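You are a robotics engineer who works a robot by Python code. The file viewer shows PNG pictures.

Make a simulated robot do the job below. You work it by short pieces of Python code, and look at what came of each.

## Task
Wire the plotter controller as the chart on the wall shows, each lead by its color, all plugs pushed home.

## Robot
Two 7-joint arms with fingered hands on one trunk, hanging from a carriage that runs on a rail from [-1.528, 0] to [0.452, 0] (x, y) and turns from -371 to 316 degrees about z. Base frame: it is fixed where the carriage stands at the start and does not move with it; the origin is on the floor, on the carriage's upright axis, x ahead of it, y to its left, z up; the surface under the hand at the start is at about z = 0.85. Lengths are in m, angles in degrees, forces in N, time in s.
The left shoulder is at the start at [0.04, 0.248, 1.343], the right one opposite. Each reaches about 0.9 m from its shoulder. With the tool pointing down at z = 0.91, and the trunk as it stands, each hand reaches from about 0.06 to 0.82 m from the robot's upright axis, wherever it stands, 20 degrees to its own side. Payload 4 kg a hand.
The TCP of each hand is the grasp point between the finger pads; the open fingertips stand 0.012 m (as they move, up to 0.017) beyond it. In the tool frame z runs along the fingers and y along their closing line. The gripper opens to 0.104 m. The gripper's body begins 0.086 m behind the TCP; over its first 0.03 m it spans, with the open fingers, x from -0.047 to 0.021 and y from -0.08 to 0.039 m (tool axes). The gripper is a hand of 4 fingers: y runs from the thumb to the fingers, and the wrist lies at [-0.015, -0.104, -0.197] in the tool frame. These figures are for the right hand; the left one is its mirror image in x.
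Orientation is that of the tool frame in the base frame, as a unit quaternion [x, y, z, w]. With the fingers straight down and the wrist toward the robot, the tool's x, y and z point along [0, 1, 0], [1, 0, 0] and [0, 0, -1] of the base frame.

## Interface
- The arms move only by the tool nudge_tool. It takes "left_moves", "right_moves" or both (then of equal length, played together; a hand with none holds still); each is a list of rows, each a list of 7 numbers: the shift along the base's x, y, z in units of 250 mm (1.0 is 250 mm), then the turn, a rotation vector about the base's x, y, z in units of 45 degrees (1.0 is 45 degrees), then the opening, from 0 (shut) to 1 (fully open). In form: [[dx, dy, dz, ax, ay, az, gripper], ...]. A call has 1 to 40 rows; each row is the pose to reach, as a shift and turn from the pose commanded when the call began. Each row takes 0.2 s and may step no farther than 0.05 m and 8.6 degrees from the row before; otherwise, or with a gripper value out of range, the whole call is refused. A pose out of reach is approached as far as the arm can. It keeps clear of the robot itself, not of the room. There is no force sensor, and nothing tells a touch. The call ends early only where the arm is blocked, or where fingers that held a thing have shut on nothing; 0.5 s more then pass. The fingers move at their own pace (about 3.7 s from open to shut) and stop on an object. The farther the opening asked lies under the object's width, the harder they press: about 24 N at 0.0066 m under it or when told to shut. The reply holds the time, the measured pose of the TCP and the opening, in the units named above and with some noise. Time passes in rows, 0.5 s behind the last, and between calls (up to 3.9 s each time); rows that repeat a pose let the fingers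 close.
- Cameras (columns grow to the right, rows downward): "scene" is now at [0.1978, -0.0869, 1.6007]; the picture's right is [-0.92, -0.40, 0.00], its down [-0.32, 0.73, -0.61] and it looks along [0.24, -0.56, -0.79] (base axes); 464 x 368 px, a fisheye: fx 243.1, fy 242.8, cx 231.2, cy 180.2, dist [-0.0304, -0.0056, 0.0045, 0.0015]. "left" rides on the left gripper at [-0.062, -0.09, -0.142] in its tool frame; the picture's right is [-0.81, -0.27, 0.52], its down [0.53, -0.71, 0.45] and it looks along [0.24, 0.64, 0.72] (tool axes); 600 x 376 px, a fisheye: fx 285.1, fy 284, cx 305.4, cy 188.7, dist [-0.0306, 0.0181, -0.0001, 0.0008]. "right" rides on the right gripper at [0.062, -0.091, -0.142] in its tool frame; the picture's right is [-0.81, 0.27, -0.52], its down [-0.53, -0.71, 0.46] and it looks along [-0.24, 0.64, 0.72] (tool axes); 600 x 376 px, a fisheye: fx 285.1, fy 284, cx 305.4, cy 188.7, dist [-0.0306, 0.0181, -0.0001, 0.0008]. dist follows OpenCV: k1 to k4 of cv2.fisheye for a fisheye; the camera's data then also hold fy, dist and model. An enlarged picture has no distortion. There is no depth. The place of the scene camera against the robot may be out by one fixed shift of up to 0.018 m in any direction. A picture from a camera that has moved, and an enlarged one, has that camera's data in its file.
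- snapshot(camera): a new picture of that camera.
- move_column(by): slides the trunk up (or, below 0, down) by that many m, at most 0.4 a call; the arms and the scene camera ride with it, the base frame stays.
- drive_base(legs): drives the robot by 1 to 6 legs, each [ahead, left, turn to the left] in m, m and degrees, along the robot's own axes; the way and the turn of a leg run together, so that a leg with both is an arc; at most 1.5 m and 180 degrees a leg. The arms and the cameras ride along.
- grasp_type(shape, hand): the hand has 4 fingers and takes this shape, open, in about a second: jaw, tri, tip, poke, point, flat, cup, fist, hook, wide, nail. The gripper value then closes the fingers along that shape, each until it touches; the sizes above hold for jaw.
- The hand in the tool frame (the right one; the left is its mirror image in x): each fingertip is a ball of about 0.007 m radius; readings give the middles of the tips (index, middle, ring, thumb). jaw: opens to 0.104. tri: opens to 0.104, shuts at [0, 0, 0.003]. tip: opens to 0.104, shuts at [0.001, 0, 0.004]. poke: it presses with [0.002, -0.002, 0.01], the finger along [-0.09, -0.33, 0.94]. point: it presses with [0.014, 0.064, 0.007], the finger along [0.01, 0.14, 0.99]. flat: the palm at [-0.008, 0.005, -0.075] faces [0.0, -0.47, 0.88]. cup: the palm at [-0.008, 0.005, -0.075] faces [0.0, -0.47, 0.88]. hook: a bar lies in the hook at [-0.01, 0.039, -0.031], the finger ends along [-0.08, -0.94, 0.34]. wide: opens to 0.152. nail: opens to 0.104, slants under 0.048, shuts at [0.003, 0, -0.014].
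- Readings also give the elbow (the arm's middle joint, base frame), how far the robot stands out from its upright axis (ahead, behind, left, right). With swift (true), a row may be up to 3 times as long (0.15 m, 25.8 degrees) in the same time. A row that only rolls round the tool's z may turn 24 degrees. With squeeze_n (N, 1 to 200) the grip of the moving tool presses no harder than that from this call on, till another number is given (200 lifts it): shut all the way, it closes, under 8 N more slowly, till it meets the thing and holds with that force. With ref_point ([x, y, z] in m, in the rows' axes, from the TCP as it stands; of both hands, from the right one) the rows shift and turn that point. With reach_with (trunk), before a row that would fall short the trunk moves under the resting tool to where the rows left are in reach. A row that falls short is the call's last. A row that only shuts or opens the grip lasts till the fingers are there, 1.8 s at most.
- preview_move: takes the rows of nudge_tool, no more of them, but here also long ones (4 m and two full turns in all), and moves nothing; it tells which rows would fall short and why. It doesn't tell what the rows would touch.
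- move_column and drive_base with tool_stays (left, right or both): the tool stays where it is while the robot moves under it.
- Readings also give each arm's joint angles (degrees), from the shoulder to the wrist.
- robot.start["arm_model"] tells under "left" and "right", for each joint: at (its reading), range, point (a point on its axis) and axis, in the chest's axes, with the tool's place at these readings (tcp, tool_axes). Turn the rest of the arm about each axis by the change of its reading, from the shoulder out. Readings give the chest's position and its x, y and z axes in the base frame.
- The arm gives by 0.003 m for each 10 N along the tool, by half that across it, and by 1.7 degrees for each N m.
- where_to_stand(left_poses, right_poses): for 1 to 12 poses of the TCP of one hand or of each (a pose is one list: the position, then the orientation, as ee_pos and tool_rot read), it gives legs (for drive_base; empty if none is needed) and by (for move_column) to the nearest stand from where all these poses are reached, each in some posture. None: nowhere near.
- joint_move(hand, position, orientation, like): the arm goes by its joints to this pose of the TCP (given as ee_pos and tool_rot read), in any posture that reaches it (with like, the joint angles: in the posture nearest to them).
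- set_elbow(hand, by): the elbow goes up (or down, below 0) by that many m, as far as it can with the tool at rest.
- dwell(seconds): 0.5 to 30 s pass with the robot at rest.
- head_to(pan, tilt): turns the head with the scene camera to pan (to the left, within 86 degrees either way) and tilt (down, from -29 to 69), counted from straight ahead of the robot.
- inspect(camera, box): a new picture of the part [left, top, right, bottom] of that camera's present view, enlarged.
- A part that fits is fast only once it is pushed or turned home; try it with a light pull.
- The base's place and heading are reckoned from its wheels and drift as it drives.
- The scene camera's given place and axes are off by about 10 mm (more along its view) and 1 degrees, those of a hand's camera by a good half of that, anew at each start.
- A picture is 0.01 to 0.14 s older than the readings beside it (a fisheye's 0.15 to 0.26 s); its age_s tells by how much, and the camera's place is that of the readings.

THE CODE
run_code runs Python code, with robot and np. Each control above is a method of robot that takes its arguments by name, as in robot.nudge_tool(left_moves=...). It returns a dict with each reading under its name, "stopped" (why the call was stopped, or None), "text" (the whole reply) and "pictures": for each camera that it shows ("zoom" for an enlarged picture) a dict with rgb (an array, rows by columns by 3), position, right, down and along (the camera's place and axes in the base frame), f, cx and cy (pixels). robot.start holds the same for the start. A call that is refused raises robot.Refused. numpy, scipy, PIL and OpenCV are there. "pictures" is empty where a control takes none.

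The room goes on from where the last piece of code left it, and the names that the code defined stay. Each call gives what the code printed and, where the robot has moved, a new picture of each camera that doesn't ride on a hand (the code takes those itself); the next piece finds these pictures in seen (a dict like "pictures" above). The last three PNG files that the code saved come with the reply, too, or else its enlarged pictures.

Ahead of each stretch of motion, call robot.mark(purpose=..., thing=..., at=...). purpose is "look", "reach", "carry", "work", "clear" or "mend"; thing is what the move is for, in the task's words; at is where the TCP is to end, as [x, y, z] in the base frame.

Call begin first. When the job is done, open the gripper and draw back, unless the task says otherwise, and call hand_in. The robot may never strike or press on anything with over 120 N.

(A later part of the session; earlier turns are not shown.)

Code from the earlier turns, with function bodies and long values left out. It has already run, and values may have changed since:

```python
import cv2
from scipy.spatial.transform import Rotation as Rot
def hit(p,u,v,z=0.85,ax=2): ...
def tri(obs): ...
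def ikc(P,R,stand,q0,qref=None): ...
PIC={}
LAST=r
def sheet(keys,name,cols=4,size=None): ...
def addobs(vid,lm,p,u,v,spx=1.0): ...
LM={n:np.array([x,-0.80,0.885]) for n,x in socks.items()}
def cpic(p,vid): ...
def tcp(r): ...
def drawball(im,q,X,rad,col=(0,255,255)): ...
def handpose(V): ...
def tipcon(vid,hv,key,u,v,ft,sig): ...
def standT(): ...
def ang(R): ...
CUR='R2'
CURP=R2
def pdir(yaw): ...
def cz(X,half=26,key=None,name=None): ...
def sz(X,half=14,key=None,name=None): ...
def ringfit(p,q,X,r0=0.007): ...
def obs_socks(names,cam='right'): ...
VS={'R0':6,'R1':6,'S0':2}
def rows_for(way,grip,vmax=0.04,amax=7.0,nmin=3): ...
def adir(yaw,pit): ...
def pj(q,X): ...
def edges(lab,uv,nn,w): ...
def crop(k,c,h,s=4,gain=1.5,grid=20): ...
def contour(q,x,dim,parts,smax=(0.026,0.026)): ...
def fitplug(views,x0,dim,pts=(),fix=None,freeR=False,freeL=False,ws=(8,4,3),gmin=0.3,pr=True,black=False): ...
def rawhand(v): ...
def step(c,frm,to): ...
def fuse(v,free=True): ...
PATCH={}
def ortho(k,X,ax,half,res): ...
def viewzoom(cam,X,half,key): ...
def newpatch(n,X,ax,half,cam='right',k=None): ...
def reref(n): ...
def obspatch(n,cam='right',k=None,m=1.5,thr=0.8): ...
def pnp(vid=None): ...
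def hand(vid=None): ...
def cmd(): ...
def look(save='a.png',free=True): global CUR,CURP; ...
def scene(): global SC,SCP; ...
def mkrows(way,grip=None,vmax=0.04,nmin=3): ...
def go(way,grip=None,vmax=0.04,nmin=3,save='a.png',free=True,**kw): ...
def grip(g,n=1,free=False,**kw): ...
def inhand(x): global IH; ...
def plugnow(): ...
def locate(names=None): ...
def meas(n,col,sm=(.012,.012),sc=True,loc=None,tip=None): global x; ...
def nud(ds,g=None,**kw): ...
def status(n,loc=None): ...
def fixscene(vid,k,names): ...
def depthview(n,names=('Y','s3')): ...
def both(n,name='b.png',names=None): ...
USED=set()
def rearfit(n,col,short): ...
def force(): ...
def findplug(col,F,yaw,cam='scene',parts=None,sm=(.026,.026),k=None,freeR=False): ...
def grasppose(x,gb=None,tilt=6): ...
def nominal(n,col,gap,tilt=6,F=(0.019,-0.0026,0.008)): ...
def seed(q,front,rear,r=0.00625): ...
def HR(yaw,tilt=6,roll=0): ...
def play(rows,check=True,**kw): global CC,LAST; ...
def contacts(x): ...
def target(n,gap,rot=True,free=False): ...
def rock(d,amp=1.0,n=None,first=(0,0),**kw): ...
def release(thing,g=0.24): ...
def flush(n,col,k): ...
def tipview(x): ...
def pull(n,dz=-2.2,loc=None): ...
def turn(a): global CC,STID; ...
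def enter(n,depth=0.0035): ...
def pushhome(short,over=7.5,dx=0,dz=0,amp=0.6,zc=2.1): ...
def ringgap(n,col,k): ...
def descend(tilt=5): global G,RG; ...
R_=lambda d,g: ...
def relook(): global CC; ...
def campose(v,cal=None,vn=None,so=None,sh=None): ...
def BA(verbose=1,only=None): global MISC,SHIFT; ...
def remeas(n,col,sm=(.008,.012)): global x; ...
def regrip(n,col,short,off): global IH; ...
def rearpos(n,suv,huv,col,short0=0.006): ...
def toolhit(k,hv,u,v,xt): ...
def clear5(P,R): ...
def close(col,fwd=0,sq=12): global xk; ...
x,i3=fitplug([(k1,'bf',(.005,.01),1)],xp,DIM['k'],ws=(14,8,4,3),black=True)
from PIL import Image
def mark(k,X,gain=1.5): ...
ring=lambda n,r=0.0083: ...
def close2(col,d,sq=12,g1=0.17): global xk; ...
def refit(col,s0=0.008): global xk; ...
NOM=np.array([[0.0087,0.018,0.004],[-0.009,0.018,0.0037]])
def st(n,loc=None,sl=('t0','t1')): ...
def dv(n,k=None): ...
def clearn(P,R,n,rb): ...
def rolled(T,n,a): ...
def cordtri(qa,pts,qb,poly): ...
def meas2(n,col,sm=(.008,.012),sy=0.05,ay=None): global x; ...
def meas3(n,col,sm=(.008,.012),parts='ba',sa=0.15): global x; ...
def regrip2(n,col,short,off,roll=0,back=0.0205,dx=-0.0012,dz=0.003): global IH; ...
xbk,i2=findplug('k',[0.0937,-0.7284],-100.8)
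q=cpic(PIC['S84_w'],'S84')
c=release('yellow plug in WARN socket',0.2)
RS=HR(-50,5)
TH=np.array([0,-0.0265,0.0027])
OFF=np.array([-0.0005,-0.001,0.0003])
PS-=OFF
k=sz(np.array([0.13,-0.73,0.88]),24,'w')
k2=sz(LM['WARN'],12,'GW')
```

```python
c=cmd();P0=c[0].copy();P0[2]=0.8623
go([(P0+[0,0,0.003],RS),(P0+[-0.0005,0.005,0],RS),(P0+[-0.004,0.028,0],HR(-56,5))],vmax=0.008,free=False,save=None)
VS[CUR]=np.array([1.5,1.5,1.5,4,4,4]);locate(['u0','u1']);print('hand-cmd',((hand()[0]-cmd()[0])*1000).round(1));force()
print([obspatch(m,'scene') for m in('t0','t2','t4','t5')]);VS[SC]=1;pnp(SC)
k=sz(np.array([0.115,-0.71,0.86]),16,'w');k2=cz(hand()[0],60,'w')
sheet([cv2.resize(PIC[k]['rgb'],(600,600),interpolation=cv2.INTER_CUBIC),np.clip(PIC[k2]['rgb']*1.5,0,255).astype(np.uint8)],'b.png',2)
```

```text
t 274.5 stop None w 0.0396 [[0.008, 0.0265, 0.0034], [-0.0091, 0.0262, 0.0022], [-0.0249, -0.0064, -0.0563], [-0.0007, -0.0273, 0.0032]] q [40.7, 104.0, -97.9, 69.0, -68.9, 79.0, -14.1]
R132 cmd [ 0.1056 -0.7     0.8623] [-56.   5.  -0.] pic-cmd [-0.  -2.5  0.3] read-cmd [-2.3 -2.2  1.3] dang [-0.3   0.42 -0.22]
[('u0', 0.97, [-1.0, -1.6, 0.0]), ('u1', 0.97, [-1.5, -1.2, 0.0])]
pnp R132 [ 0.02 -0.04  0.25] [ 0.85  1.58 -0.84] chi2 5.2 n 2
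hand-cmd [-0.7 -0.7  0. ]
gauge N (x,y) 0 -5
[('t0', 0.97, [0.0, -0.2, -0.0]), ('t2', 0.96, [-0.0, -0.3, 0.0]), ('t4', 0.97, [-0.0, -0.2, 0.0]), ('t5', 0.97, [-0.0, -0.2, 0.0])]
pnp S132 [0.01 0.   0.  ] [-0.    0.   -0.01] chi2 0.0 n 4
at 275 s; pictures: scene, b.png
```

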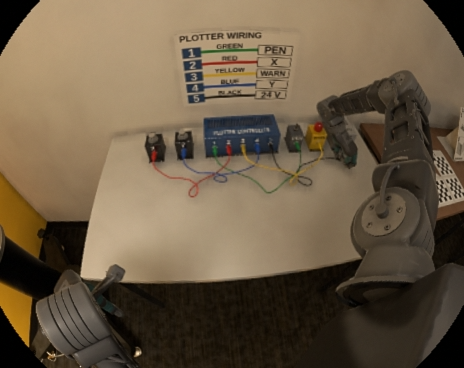

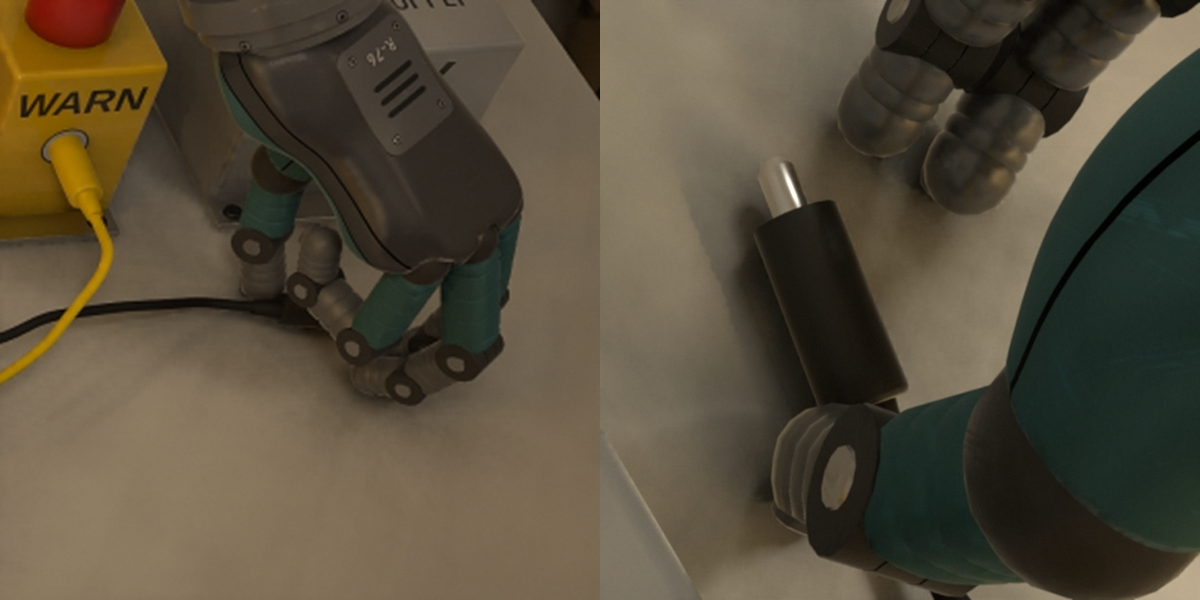

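```python
q=cpic(PIC[k2],CUR);F,yw=seed(q,(195,222),(258,402));xk,im=findplug('k',F,yw,'right',parts='bf',sm=(.024,.024));contacts(xk);sheet([im],'b.png',1)
# wall
q=cpic(PIC['S122_w'],'S122');print('table far edge',hit(q,300/2,153/2,0.85),hit(q,440/2,142/2,0.85))
qa=cpic(PIC['R122'],'R122');print(hit(qa,10,172,0.85),hit(qa,50,125,0.85))
print('chart corner',tri([(cpic(PIC['S122_w'],'S122'),339/2,17/2),(cpic(PIC['R107'],'R107'),68,40)]))
G,RG=grasppose(xk,gb=0.0175,tilt=4.5)
for yw in(-85,-95,-102):
    R=HR(yw,4.5);q_,e,el=ikc(G,R,(0.4445,-29,1.254),np.array(LAST['right_joint angles']),np.array(LAST['right_joint angles']));print(yw,q_.round(),round(e*1000,1),'wrist',G+R@[-0.015,-0.104,-0.197],'cam',G+R@[0.062,-0.091,-0.142],'thumb',G+R@[0,-0.047,-0.06])
```

```text
F [ 0.09   -0.7056  0.8564] yaw,pitch [-104.23    0.  ] R,L [6.256 8.907] tip [ 0.0814 -0.7034  0.8564] sd [0.03 0.04 0.01] [0.15 0.05] cost 7.1
index s,lat,up [ 12.  -19.8   3.1] | middle s,lat,up [  0.3 -32.4   2.7] | thumb s,lat,up [-33.9   9.6   2.7] | 
table far edge [ 0.2788 -0.9365  0.85  ] [ 0.1719 -0.9386  0.85  ]
[ 0.2413 -0.9439  0.85  ] [ 0.1436 -0.9328  0.85  ]
chart corner (array([ 0.2661, -0.9527,  0.9532]), [0.0, 0.0])
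-85 [  50.   96. -110.   48.  -49.   89.   -6.] 0.0 wrist [ 0.1466 -0.8099  1.0567] cam [ 0.0647 -0.804   1.0079] thumb [ 0.116  -0.7554  0.9213]
-95 [  42.   93. -107.   42.  -38.   91.   -3.] 0.0 wrist [ 0.1285 -0.8152  1.0567] cam [ 0.0489 -0.7952  1.0079] thumb [ 0.1079 -0.7562  0.9213]
-102 [  49.   91. -118.   37.  -31.   93.    0.] 0.0 wrist [ 0.1154 -0.817   1.0567] cam [ 0.0388 -0.7874  1.0079] thumb [ 0.1021 -0.7559  0.9213]
at 275 s; pictures: b.png
```

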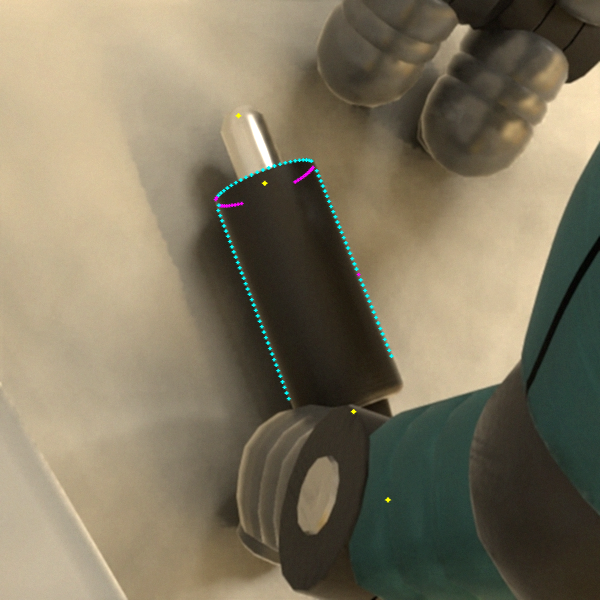

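```python
c=cmd();off=hand()[0]-c[0];off[2]=0;a_=pdir(xk[3]);l_=pdir(xk[3]+90);Q,_=standT();rows=[]
N=7;tt=np.array([0.1,0.26,0.43,0.6,0.77,0.92,1.0])
for t in tt:
    g=0.38-0.16*max(0,(t-0.26)/0.74);R=HR(-56-44*t,5-0.5*t);s_=-0.0339+0.0175*t**1.5;lat=0.0096+(0.018-0.0096)*min(1,t/0.4)
    P=xk[:3]+a_*s_+l_*lat-R@np.array([0,-(0.0075+0.052*g),0.003]);P[2]=0.8623+0.001*np.sin(np.pi*t)
    print([np.round([(P+R@np.array([x_,0.007+0.052*g,0.004])-xk[:3])@v*1000 for v in(a_,l_)],1).tolist() for x_ in(0.0087,-0.009)])
    rows.append(list(map(float,np.r_[(P-off-c[0])@Q/0.25,np.degrees(Rot.from_matrix(R@c[1].T).as_rotvec())@Q/45,g])))
robot.mark(purpose='mend',thing='dropped black plug: grip it again',at=(P-off).tolist())
play(rows);look(None,False)
VS[CUR]=np.array([1.5,1.5,1.5,4,4,4]);locate(['u0','u1']);print('hand-cmd',((hand()[0]-cmd()[0])*1000).round(1));force()
print([obspatch(m,'scene') for m in('t0','t2','t4','t5')]);VS[SC]=1;pnp(SC)
k=sz(np.array([0.115,-0.71,0.86]),16,'w');k2=cz(hand()[0],60,'w')
sheet([cv2.resize(PIC[k]['rgb'],(600,600),interpolation=cv2.INTER_CUBIC),np.clip(PIC[k2]['rgb']*1.5,0,255).astype(np.uint8)],'b.png',2)
```

```text
[[10.4, -21.2], [-2.3, -33.4]]
[[7.8, -23.0], [-6.3, -33.5]]
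[[3.2, -21.5], [-12.1, -30.1]]
[[-0.4, -21.8], [-16.8, -28.4]]
[[-3.0, -21.1], [-20.1, -25.4]]
[[-4.5, -19.6], [-22.0, -22.0]]
[[-4.9, -18.6], [-22.5, -19.9]]
t 276.4 stop None w 0.0213 [[0.0075, 0.0187, 0.004], [-0.0091, 0.0174, 0.0041], [-0.0249, -0.0064, -0.0563], [0.0003, -0.016, 0.0017]] q [37.7, 91.7, -107.4, 38.3, -31.6, 92.5, -0.9]
R133 cmd [ 0.1057 -0.7077  0.8623] [-100.     4.5    0. ] pic-cmd [ 0.1 -2.1  1.1] read-cmd [-2.3 -0.8  0.6] dang [-0.05  0.49 -0.06]
[None, None]
no obs
hand-cmd [-1.1 -1.5  0.8]
gauge N (x,y) 0 0
[('t0', 0.97, [-0.0, -0.1, 0.0]), ('t2', 0.96, [-0.1, -0.1, 0.0]), ('t4', 0.97, [-0.1, -0.0, 0.0]), ('t5', 0.97, [-0.1, -0.1, 0.0])]
pnp S133 [ 0. -0.  0.] [ 0.   -0.   -0.01] chi2 0.0 n 4
at 276 s; pictures: scene, b.png
```

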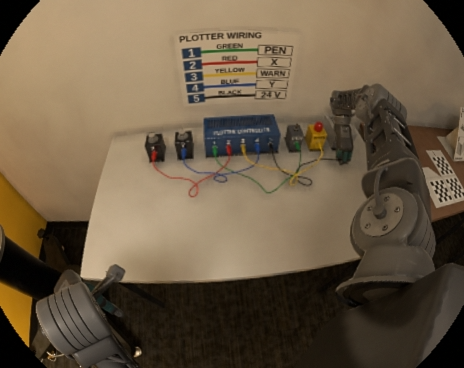

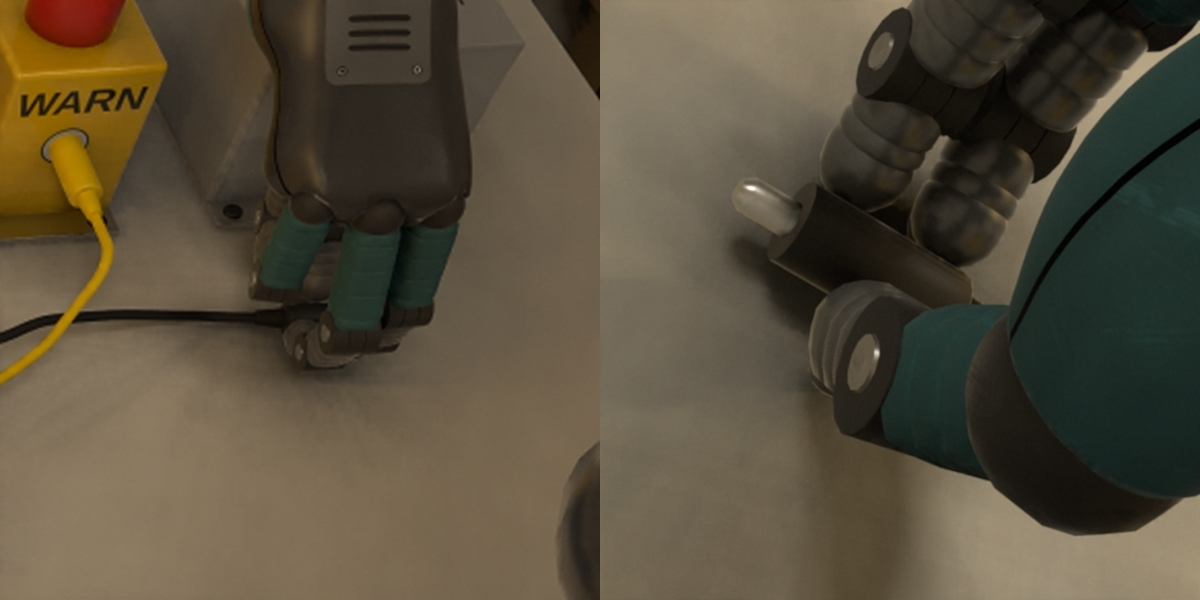

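```python
q=cpic(PIC[k2],CUR);F,yw=seed(q,(192,221),(355,305));xk,im=findplug('k',F,yw,'right',parts='bf',sm=(.024,.008));contacts(xk);sheet([im],'b.png',1)
P,R=hand();print([(P+R@NOM[i]-xk[:3])@adir(*xk[3:5]) for i in (0,1)],ang(R))
ks=[k for k in('R26_f','R27_p','R29_p','R71_f','R72_p','R73_p') if k in PIC];print(ks);sheet([np.clip(PIC[k]['rgb']*1.8,0,255).astype(np.uint8) for k in ks],'c.png',3)
```

```text
F [ 0.0901 -0.7024  0.8564] yaw,pitch [-101.18    0.01] R,L [6.264 8.907] tip [ 0.0814 -0.7007  0.8564] sd [0.04 0.05 0.02] [0.25 0.05] cost 22.1
index s,lat,up [ -7.3 -14.7   3.4] | middle s,lat,up [-23.9 -13.7   1.8] | thumb s,lat,up [-15.4  19.9   5.1] | 
[np.float64(-0.006164849668603675), np.float64(-0.023820541616369924)] [-100.04    4.99   -0.06]
['R26_f', 'R27_p', 'R29_p', 'R71_f', 'R72_p', 'R73_p']
at 276 s; pictures: b.png, c.png
```

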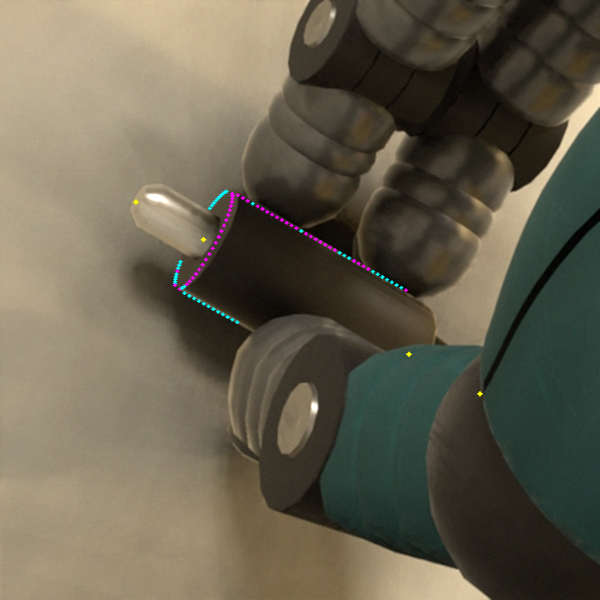

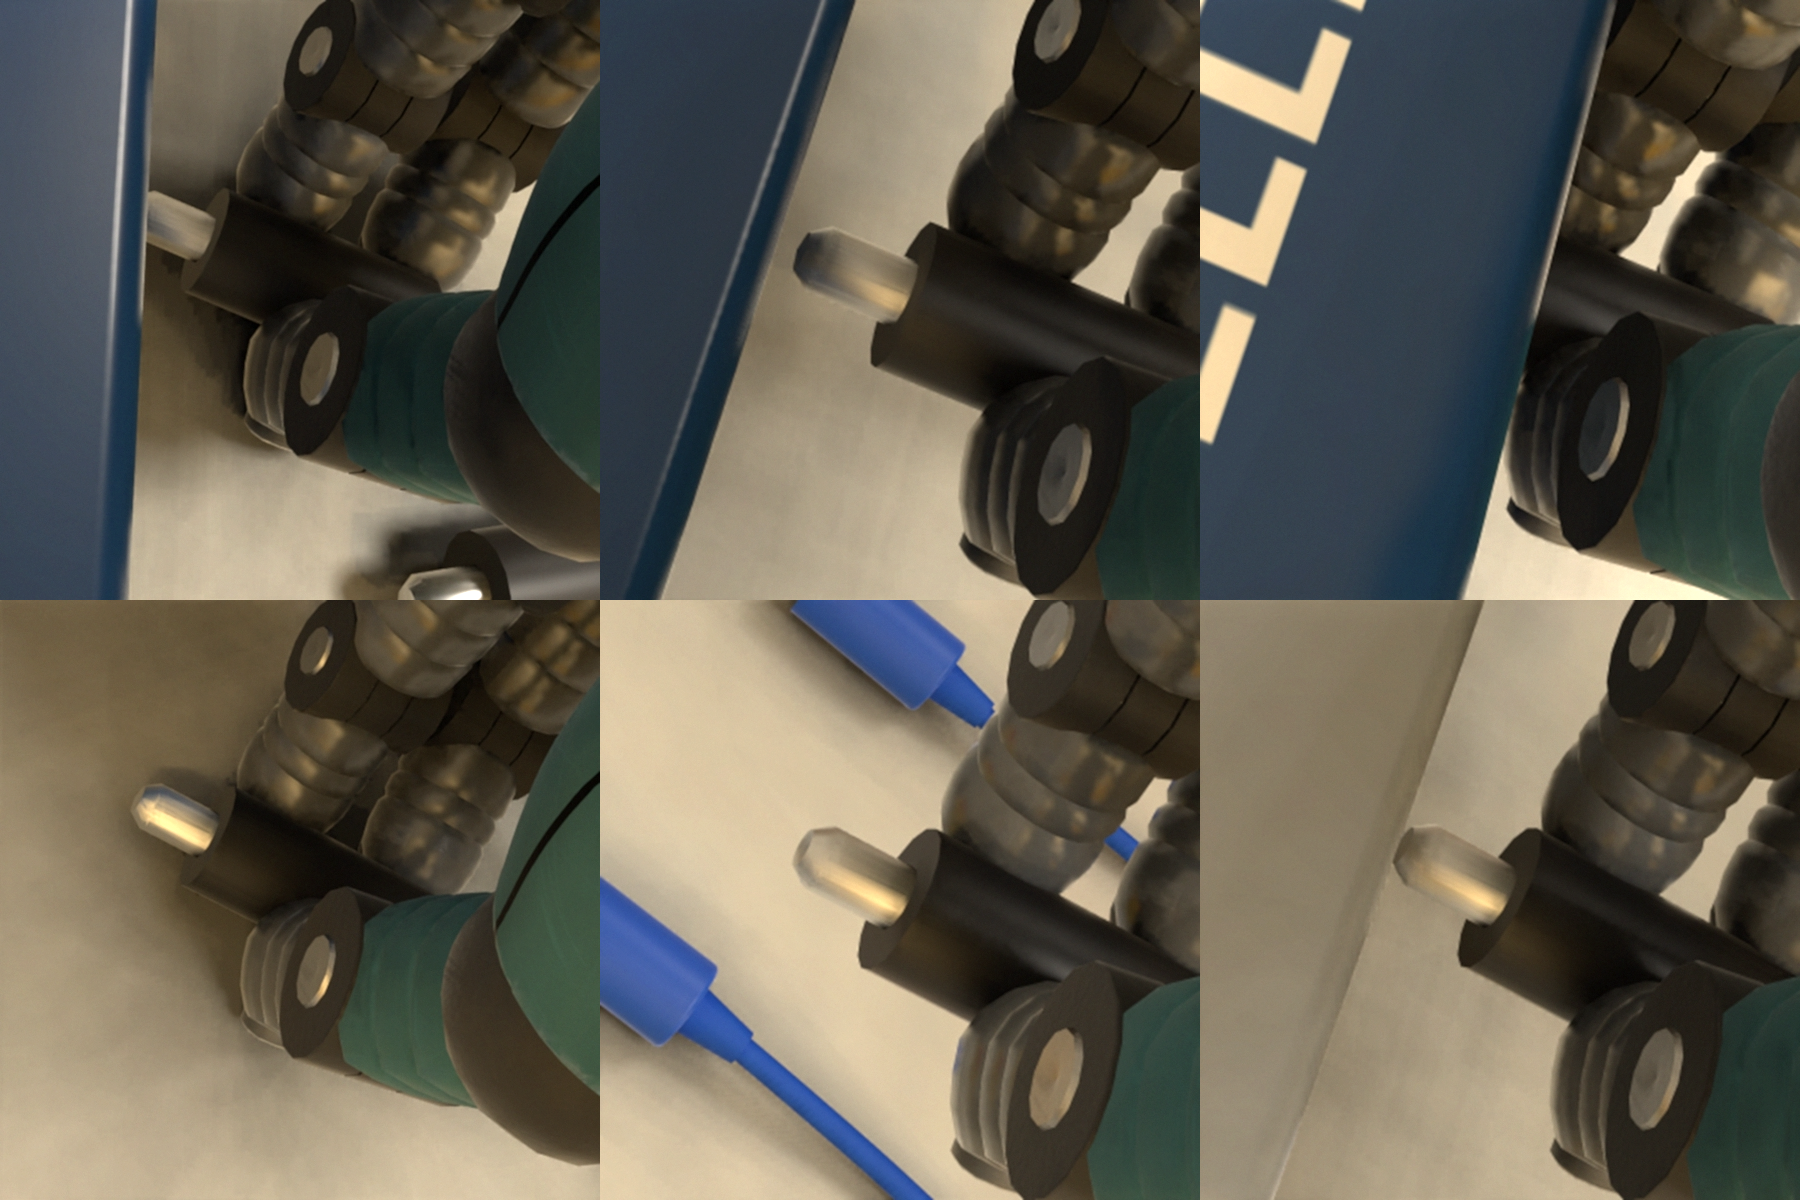

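```python
c=cmd();G=c[0]-0.0030*pdir(-101)-0.0025*pdir(-11);G[2]=0.8602
play(mkrows([(G,HR(-102,4.2))],0.22,nmin=2));look(None,False)
xk,im=findplug('k',xk[:3]-0.0005*pdir(-101),xk[3],'right',parts='bf',sm=(.02,.008));contacts(xk);force()
P,R=hand();s_=[(P+R@NOM[i]-xk[:3])@adir(*xk[3:5]) for i in (0,1)];print(s_);sheet([im],'b.png',1)
```

```text
t 277.3 stop None w 0.0222 [[0.0075, 0.0187, 0.004], [-0.0086, 0.0171, 0.0028], [-0.0249, -0.0064, -0.0563], [0.0001, -0.0192, 0.0028]] q [37.3, 91.7, -107.8, 38.3, -29.5, 92.5, 0.0]
R134 cmd [ 0.1091 -0.7059  0.8602] [-102.     4.2    0. ] pic-cmd [-0.5 -1.2  2.2] read-cmd [-2.9 -1.4  0.8] dang [-0.03  0.35  0.06]
F [ 0.0914 -0.7011  0.8564] yaw,pitch [-101.86    0.  ] R,L [6.264 8.907] tip [ 0.0827 -0.6993  0.8564] sd [0.04 0.05 0.02] [0.3  0.05] cost 15.6
index s,lat,up [ -9.2 -16.1   1.9] | middle s,lat,up [-25.3 -14.5   1.8] | thumb s,lat,up [-16.5  21.8   2.5] | 
gauge N (x,y) -5 -3
[np.float64(-0.007981994790624062), np.float64(-0.025649900157052617)]
at 277 s; pictures: scene, b.png
```

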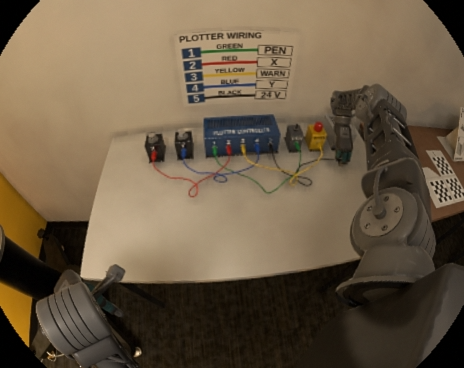

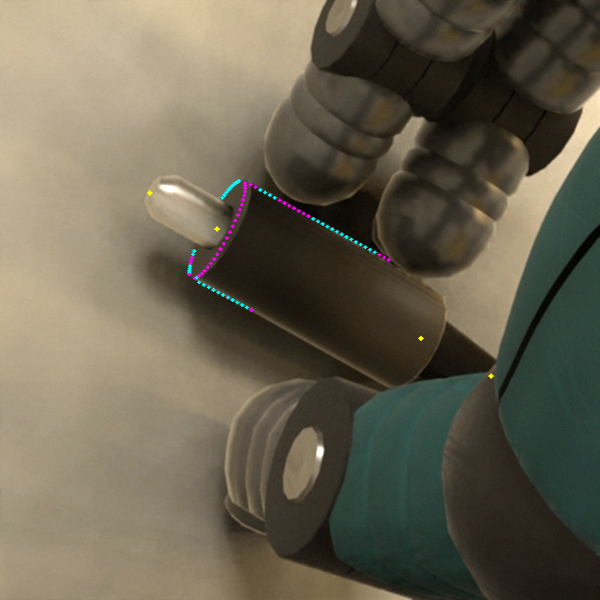

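```python
play([[0,0,0,0,0,0,0]],False,squeeze_n=16);look(None,False);im2=refit('k',0.008);sheet([im2],'b.png',1);force()
```

```text
t 278.9 stop None w 0.007 [[0.0086, 0.0091, 0.0036], [-0.0078, 0.01, 0.0038], [-0.0249, -0.0066, -0.0614], [-0.0003, -0.012, 0.003]] q [37.4, 91.7, -107.7, 38.4, -29.6, 92.5, 0.1]
R135 cmd [ 0.1091 -0.7059  0.8602] [-102.     4.2    0. ] pic-cmd [ 0.1 -1.2  2.3] read-cmd [-2.6 -1.   2.2] dang [-0.03  0.34  0.06]
F [ 0.0929 -0.7059  0.8564] yaw,pitch [-98.41  -0.  ] R,L [6.245 8.907] tip [ 0.0841 -0.7046  0.8564] sd [0.06 0.05 0.02] [0.57 0.05] cost 11.7
F [ 0.0904 -0.7056  0.8564] yaw,pitch [-97.21   0.01] R,L [6.255 8.907] tip [ 0.0815 -0.7045  0.8564] sd [0.03 0.04 0.02] [0.31 0.05] cost 9.8
F [ 0.0904 -0.7056  0.8564] yaw,pitch [-97.21   0.01] R,L [6.255 8.907] tip [ 0.0815 -0.7045  0.8564] sd [0.03 0.04 0.02] [0.31 0.05] cost 9.8
index s,lat,up [ -9.5 -10.7   3.1] | middle s,lat,up [-25.8 -10.2   1.6] | thumb s,lat,up [-16.6  11.1   3. ] | 
in hand F [ 0.0169 -0.0024  0.0074] axis [ 0.9934 -0.0841  0.0785]
gauge N (x,y) -2 -3
at 279 s; pictures: scene, b.png
```

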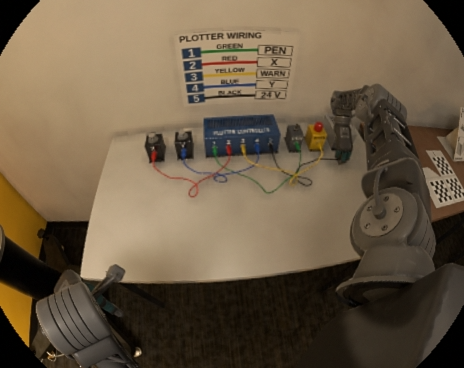

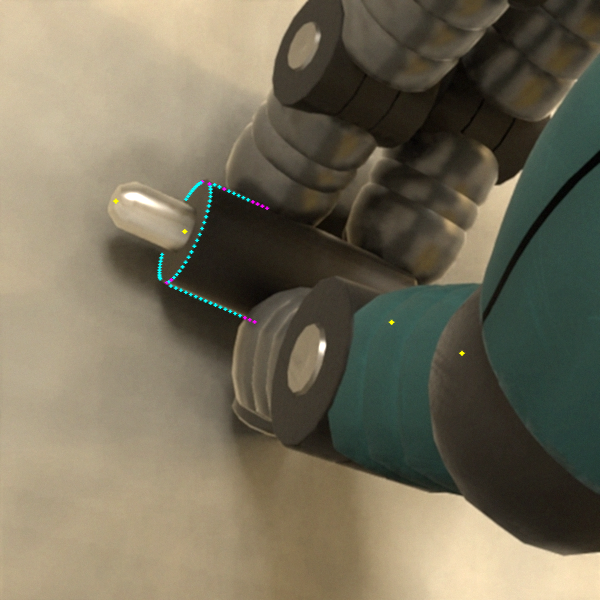

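```python
T=target('V',0.013,free=True);print(T[0],ang(T[1]));c=cmd()
robot.mark(purpose='carry',thing='black plug to 24 V socket',at=T[0].tolist())
go([(c[0]+[-0.001,0,0.012],HR(-97,4.2)),(np.array([0.092,-0.712,0.89]),HR(-45,4.4)),(T[0]+[0.003,0.010,0],HR(-10,4.5)),T],vmax=0.012)
VS[CUR]=np.array([1.5,1.5,1.5,4,4,4]);print([obspatch(m,'scene') for m in PATCH]);VS[SC]=1;pnp(SC);force()
meas('V','k',(.008,.012),loc=['u0','u1']);contacts(x)
k=sz(np.array([0.2,-0.66,0.86]),45,'w');Image.fromarray(PIC[k]['rgb']).resize((928,928),Image.LANCZOS).save('c.png')
```

```text
[ 0.071  -0.7345  0.8962] [-5.01  4.48 -0.38]
t 282.9 stop None w 0.0069 [[0.0086, 0.0091, 0.0036], [-0.0089, 0.0104, 0.0035], [-0.0245, -0.0052, -0.0654], [-0.0003, -0.012, 0.003]] q [38.3, 116.5, -97.2, 86.2, -96.6, 58.2, -41.5]
R136 cmd [ 0.071  -0.7345  0.8962] [-5.01  4.48 -0.38] pic-cmd [ 0.4 -1.6  1.3] read-cmd [-1.1 -0.1  0.5] dang [-0.21  0.33 -0.03]
[('t0', 0.97, [-0.3, 0.1, 0.0]), ('t1', 0.95, [-0.3, 0.1, 0.0]), ('t2', 0.96, [-0.3, 0.1, 0.0]), ('t3', 0.96, [-0.2, 0.1, 0.0]), ('t4', 0.97, [-0.3, 0.1, 0.0]), ('t5', 0.97, [-0.3, 0.1, 0.0]), ('u0', 0.84, [-0.3, 0.1, 0.0]), ('u1', 0.1)]
pnp S136 [-0.   -0.01  0.01] [0.03 0.   0.01] chi2 0.1 n 7
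gauge N (x,y) -2 2
[('u0', 0.99, [0.6, -0.4, -0.0]), ('u1', 0.98, [0.5, -0.4, -0.0])]
pnp R136 [ 0.01 -0.   -0.04] [-0.73  0.31 -0.29] chi2 0.3 n 2
pred tip-sock [-0.88 12.95  0.25] [-0.31  0.16]
F [ 0.0708 -0.7525  0.8913] yaw,pitch [-2.39  1.05] R,L [6.25  8.907] tip [ 0.0704 -0.7614  0.8915] sd [0.33 0.19 0.6 ] [0.18 0.22] cost 4.7
F [ 0.0705 -0.7523  0.8907] yaw,pitch [-2.52  1.26] R,L [6.251 8.907] tip [ 0.0701 -0.7612  0.8909] sd [0.09 0.05 0.17] [0.15 0.17] cost 9.6
meas tip-sock [-1.73 12.78  0.74]
index s,lat,up [ -9.2 -10.6   2.9] | middle s,lat,up [-26.7 -11.1   1.9] | thumb s,lat,up [-17.2  10.9   3.1] |
at 283 s; pictures: scene, a.png, b.png, c.png
```

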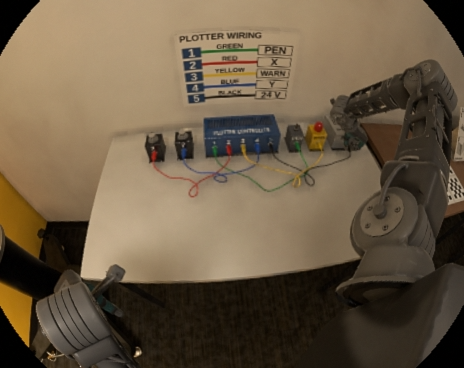

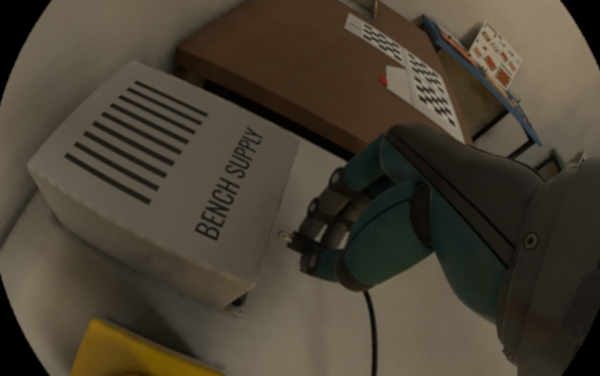

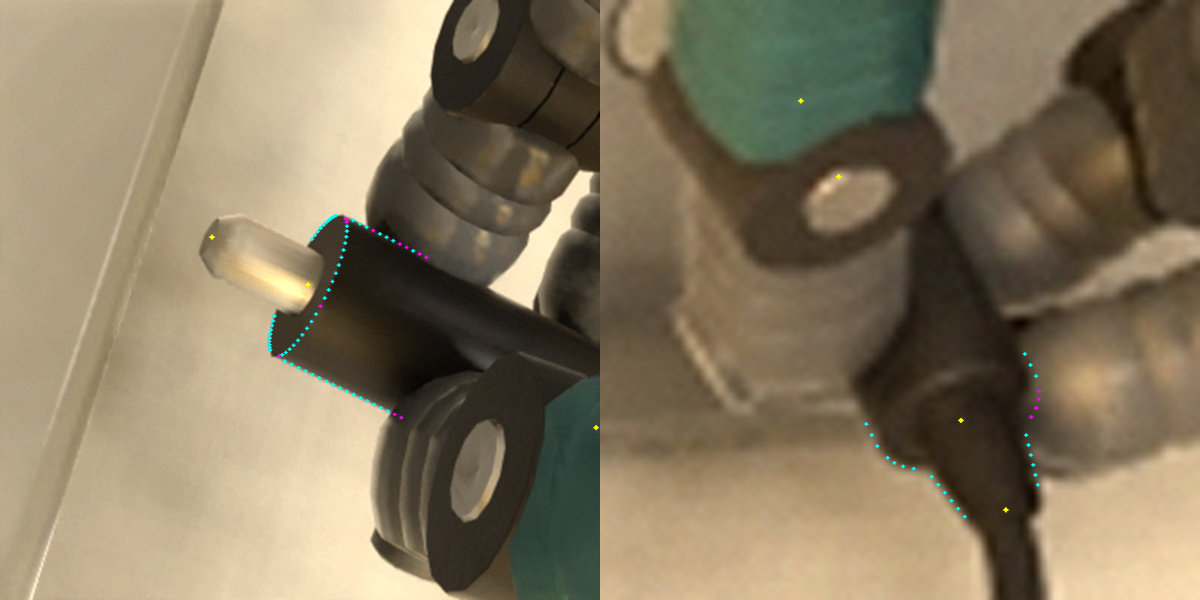

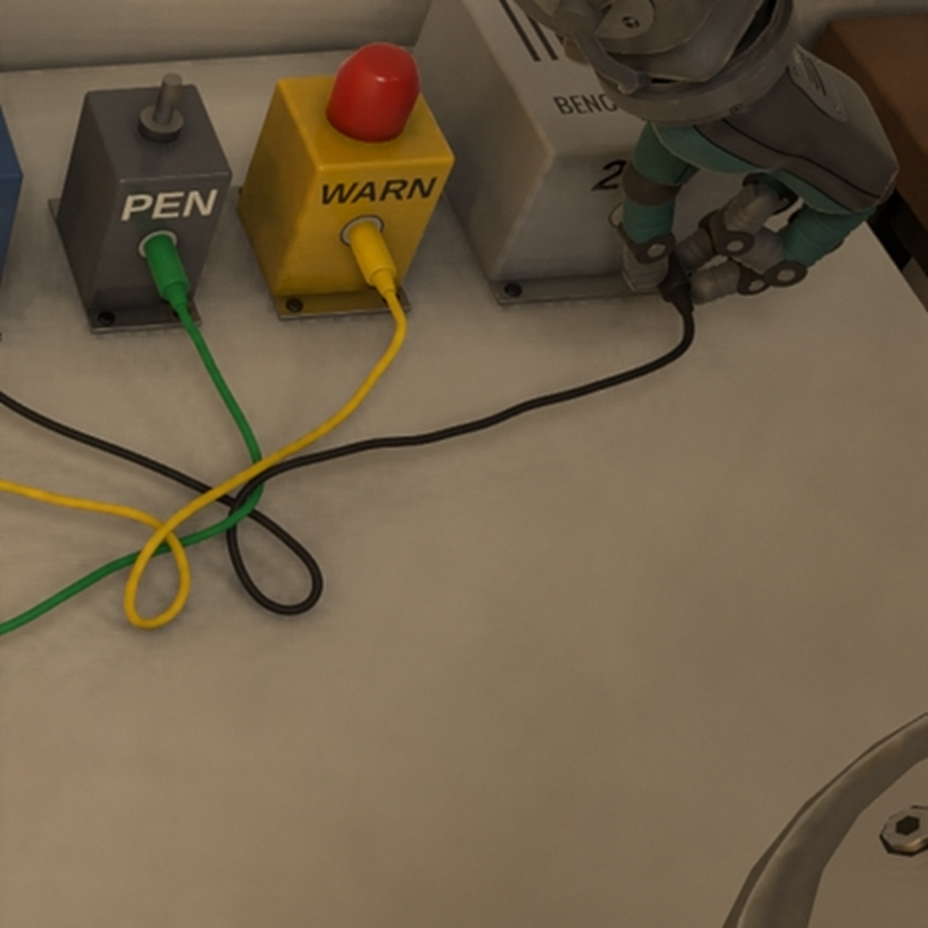

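```python
locate(['u0','u1']);remeas('V','k');print('tip-sock',((x[:3]+adir(*x[3:5])*x[6]-LM['V'])*1000).round(2))
x[3]+=0.4;inhand(x)
robot.mark(purpose='work',thing='push black plug into 24 V socket',at=target('V',-0.0089)[0].tolist())
enter('V',0.001);SL=('t3','t4','t5');st('V',['u0','u1'],SL);Image.fromarray(dv('V')).save('c.png')
```

```text
[('u0', 0.99, [0.0, -0.0, -0.0]), ('u1', 0.99, [-0.0, -0.0, 0.0])]
pnp R136 [ 0.01 -0.   -0.05] [-0.77  0.32 -0.36] chi2 0.3 n 2
in hand F [ 0.0172 -0.0019  0.007 ] axis [ 0.9972 -0.0458  0.0594]
F [ 0.0707 -0.7524  0.8911] yaw,pitch [-2.46  1.1 ] R,L [6.25  8.907] tip [ 0.0703 -0.7613  0.8912] sd [0.33 0.19 0.6 ] [0.19 0.22] cost 5.8
F [ 0.0705 -0.7523  0.8907] yaw,pitch [-2.56  1.24] R,L [6.25  8.907] tip [ 0.0701 -0.7612  0.8909] sd [0.09 0.05 0.17] [0.15 0.17] cost 10.2
in hand F [ 0.0172 -0.002   0.0069] axis [ 0.9971 -0.0457  0.0604]
tip-sock [-1.67 12.74  0.84]
in hand F [ 0.0172 -0.002   0.0069] axis [ 0.9968 -0.0527  0.0604]
t 284.3 stop None w 0.0069 [[0.0086, 0.0091, 0.0036], [-0.0089, 0.0104, 0.0035], [-0.0245, -0.0052, -0.0654], [-0.0003, -0.012, 0.003]] q [40.3, 114.7, -97.4, 82.7, -96.5, 59.3, -46.0]
R137 cmd [ 0.0717 -0.7484  0.8959] [-3.04  3.29 -0.3 ] pic-cmd [-0.1 -0.  -0.2] read-cmd [-1.6 -1.5  0.4] dang [0.01 0.32 0.05]
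[('u0', 0.98, [-0.0, -1.5, 0.0]), ('u1', 0.97, [-0.2, -1.6, 0.0])]
pnp R137 [ 0.02 -0.   -0.05] [-0.18  1.44 -0.34] chi2 0.7 n 2
[('t3', 0.96, [-0.1, 0.4, 0.0]), ('t4', 0.97, [-0.1, 0.4, 0.0]), ('t5', 0.97, [-0.1, 0.4, 0.0])]
pred tip-sock [-0.05 -0.18 -0.27] [-0.04  0.13] hand-cmd [-1.   0.8 -0.2]
pnp S137 [-0.02 -0.    0.01] [ 0.01 -0.02  0.01] chi2 0.0 n 3
gauge N (x,y) 0 3
at 284 s; pictures: scene, b.png, c.png
```

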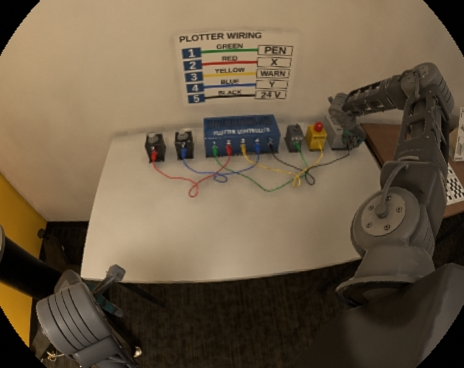

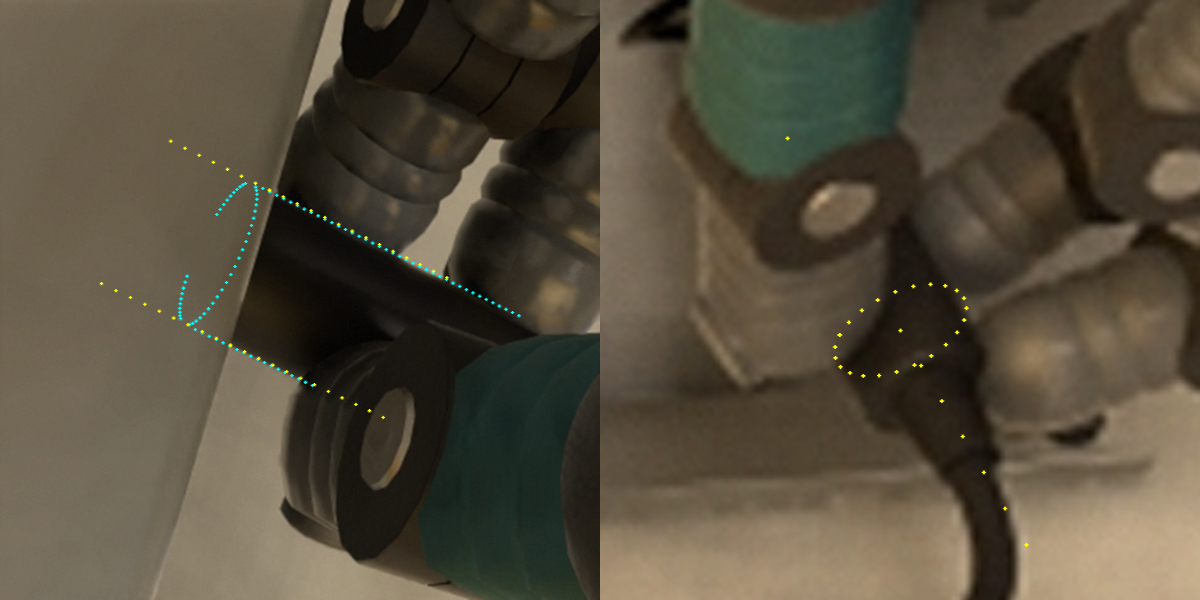

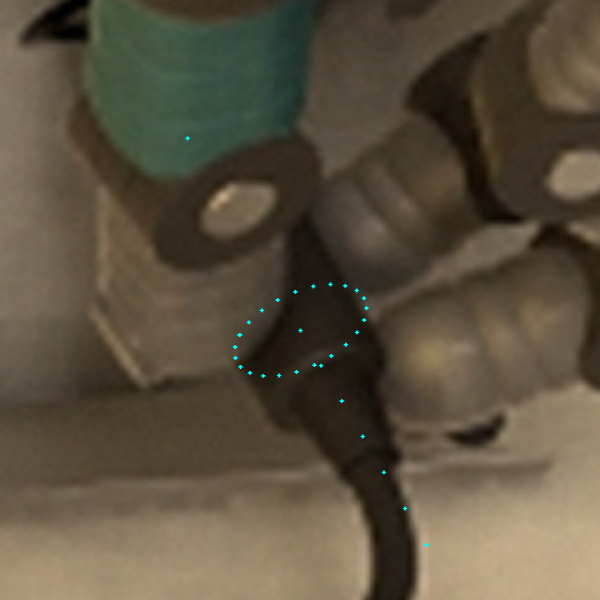

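```python
Q,_=standT()
play([R_((0,-1.0,0.1),0.0),R_((0,-2.3,0.2),0.0),R_((0,-3.6,0.3),0.0)],False,squeeze_n=200);look(None,False);st('V',['u0','u1'],SL);Image.fromarray(dv('V')).save('c.png')
```

```text
t 285.0 stop None w 0.0047 [[0.0096, 0.0077, 0.0048], [-0.0108, 0.01, 0.0035], [-0.0253, -0.0037, -0.066], [-0.0005, -0.011, 0.0022]] q [40.3, 114.4, -97.3, 82.0, -96.2, 59.5, -46.5]
R138 cmd [ 0.0717 -0.752   0.8962] [-3.04  3.29 -0.3 ] pic-cmd [-1.9  1.8  1.6] read-cmd [-2.   1.2  1. ] dang [-0.06  0.25  0.03]
[('u0', 0.97, [-1.8, -0.7, 0.0]), ('u1', 0.97, [-2.3, -0.7, 0.0])]
pnp R138 [ 0.01 -0.05  0.06] [ 1.07  0.9  -1.17] chi2 1.1 n 2
[('t3', 0.96, [-0.4, 1.0, 0.0]), ('t4', 0.97, [-0.3, 1.0, 0.0]), ('t5', 0.97, [-0.3, 1.1, 0.0])]
pred tip-sock [ 0.16 -2.24  0.31] [-0.    0.07] hand-cmd [-0.8  2.4  0.1]
pnp S138 [-0.04 -0.01  0.03] [ 0.03 -0.04  0.03] chi2 0.2 n 3
gauge N (x,y) -2 10
at 285 s; pictures: scene, b.png, c.png
```

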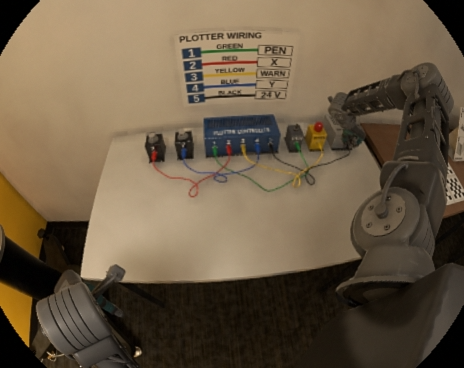

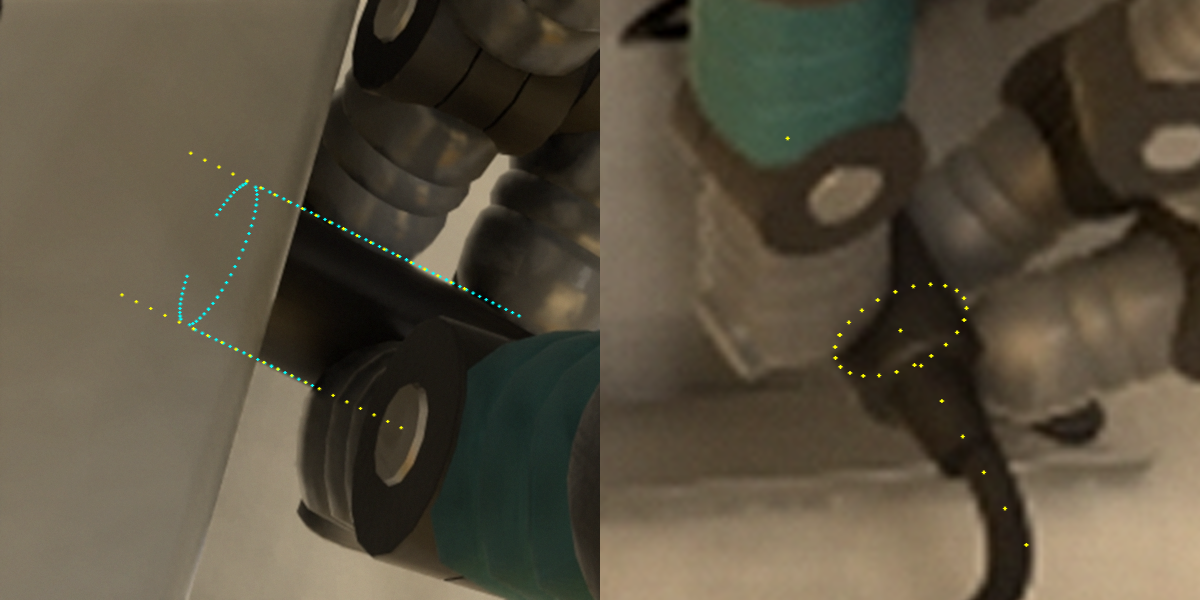

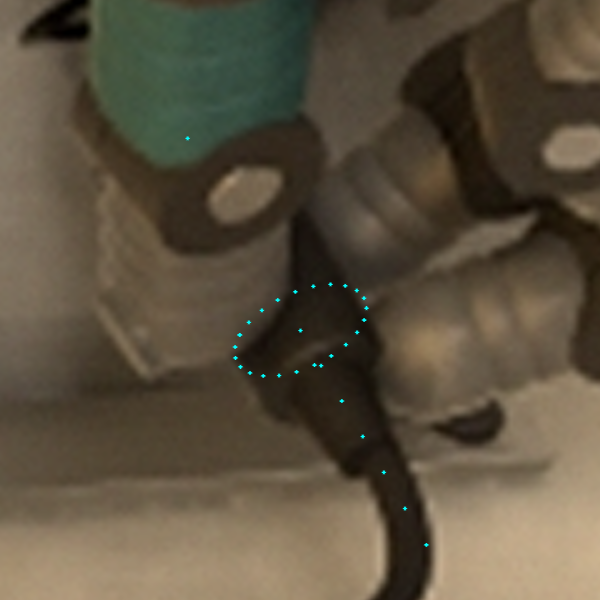

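```python
rock((0,-5.5,0.6),amp=0.4,n=4,first=(0,0));st('V',['u0','u1'],SL);Image.fromarray(dv('V')).save('c.png')
```

```text
t 286.3 stop None w 0.0033 [[0.0108, 0.0066, 0.0036], [-0.0086, 0.0105, 0.0037], [-0.0253, -0.0037, -0.066], [-0.0027, -0.0112, 0.0024]] q [40.2, 113.7, -97.0, 80.5, -95.7, 60.1, -47.6]
R139 cmd [ 0.0717 -0.7575  0.8968] [-3.04  3.29 -0.3 ] pic-cmd [-2.5  3.3 -0.1] read-cmd [-3.8  3.9 -0.7] dang [-0.25 -0.12  0.32]
[('u0', 0.99, [-0.3, -0.6, 0.0]), ('u1', 0.98, [-0.5, -0.5, 0.0])]
pnp R139 [ 0.01 -0.02  0.06] [-0.04  0.7  -0.5 ] chi2 0.4 n 2
[('t3', 0.97, [-0.6, 0.5, 0.0]), ('t4', 0.97, [-0.5, 0.6, 0.0]), ('t5', 0.97, [-0.5, 0.6, 0.0])]
pred tip-sock [-2.34 -5.81 -0.28] [-0.21 -0.31] hand-cmd [-3.2  4.3 -0.9]
pnp S139 [-0.02 -0.02  0.03] [ 0.04 -0.02  0.02] chi2 0.2 n 3
gauge N (x,y) -7 20
at 286 s; pictures: scene, b.png, c.png
```

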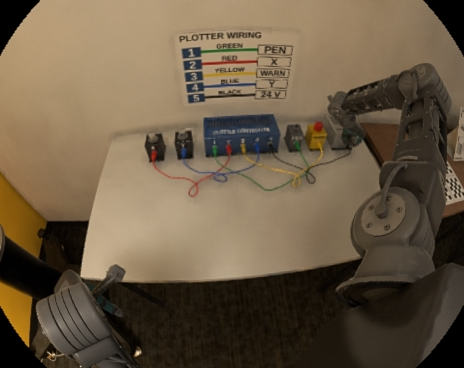

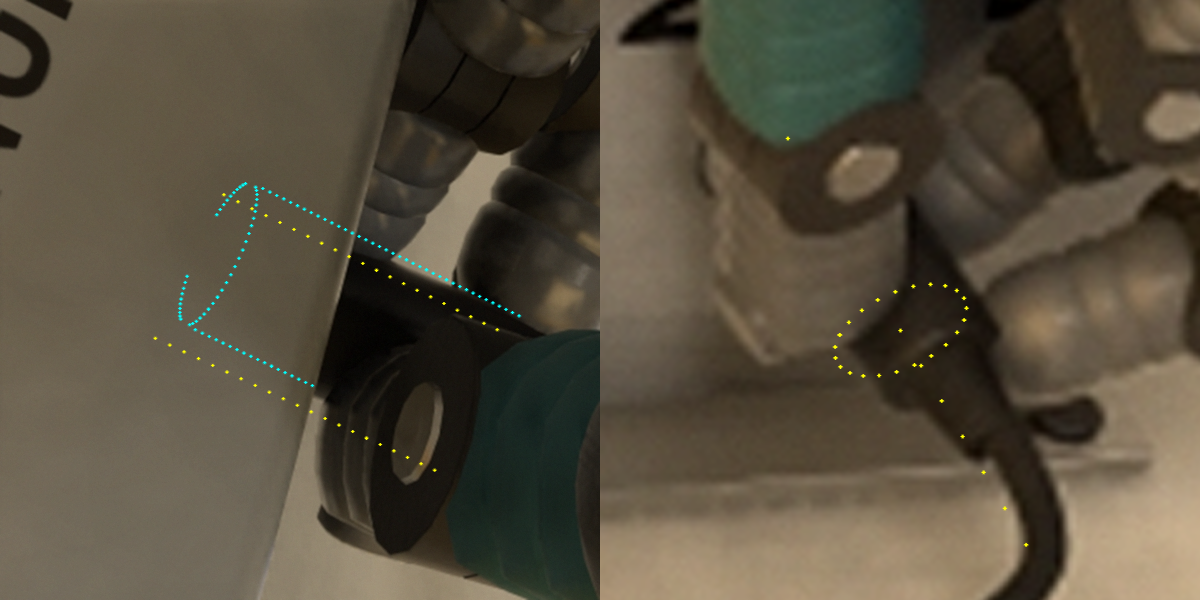

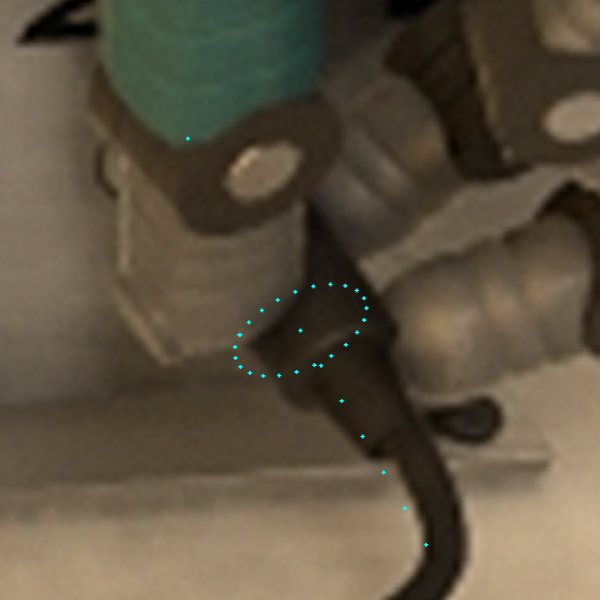

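```python
rearpos('V',(344,365),[(370,258),(520,326)],'k',0.0052)
rock((1.4,-1.2,0),amp=0.4,n=3,first=(1.2,-0.1));st('V',['u0','u1'],SL);Image.fromarray(dv('V')).save('c.png')
```

```text
rear dx,short,dz mm [-2.    5.43  0.19] [-0.5  0.1  0.5  1.   0.4]
t 287.3 stop None w 0.0036 [[0.0082, 0.0041, 0.0028], [-0.0094, 0.005, 0.0021], [-0.0247, -0.0045, -0.0633], [-0.0006, -0.0043, 0.0009]] q [40.2, 113.7, -96.4, 80.4, -95.8, 60.4, -47.5]
R140 cmd [ 0.0743 -0.7587  0.8967] [-3.04  3.29 -0.3 ] pic-cmd [-3.2 -0.7  3.9] read-cmd [-4.2  0.2  4.1] dang [-0.26  0.27  0.2 ]
[('u0', 0.99, [-0.3, -1.4, 0.0]), ('u1', 0.98, [-0.5, -1.3, 0.0])]
pnp R140 [ 0.02 -0.03  0.03] [-0.12  1.47 -0.61] chi2 0.7 n 2
[('t3', 0.96, [0.1, -0.6, -0.0]), ('t4', 0.97, [0.1, -0.6, -0.0]), ('t5', 0.96, [0.1, -0.6, -0.0])]
pred tip-sock [ -0.35 -10.03   4.09] [-0.25  0.07] hand-cmd [-3.8  1.3  3.4]
pnp S140 [ 0.02  0.   -0.01] [-0.01  0.02 -0.02] chi2 0.1 n 3
gauge N (x,y) -5 -2
at 287 s; pictures: scene, b.png, c.png
```

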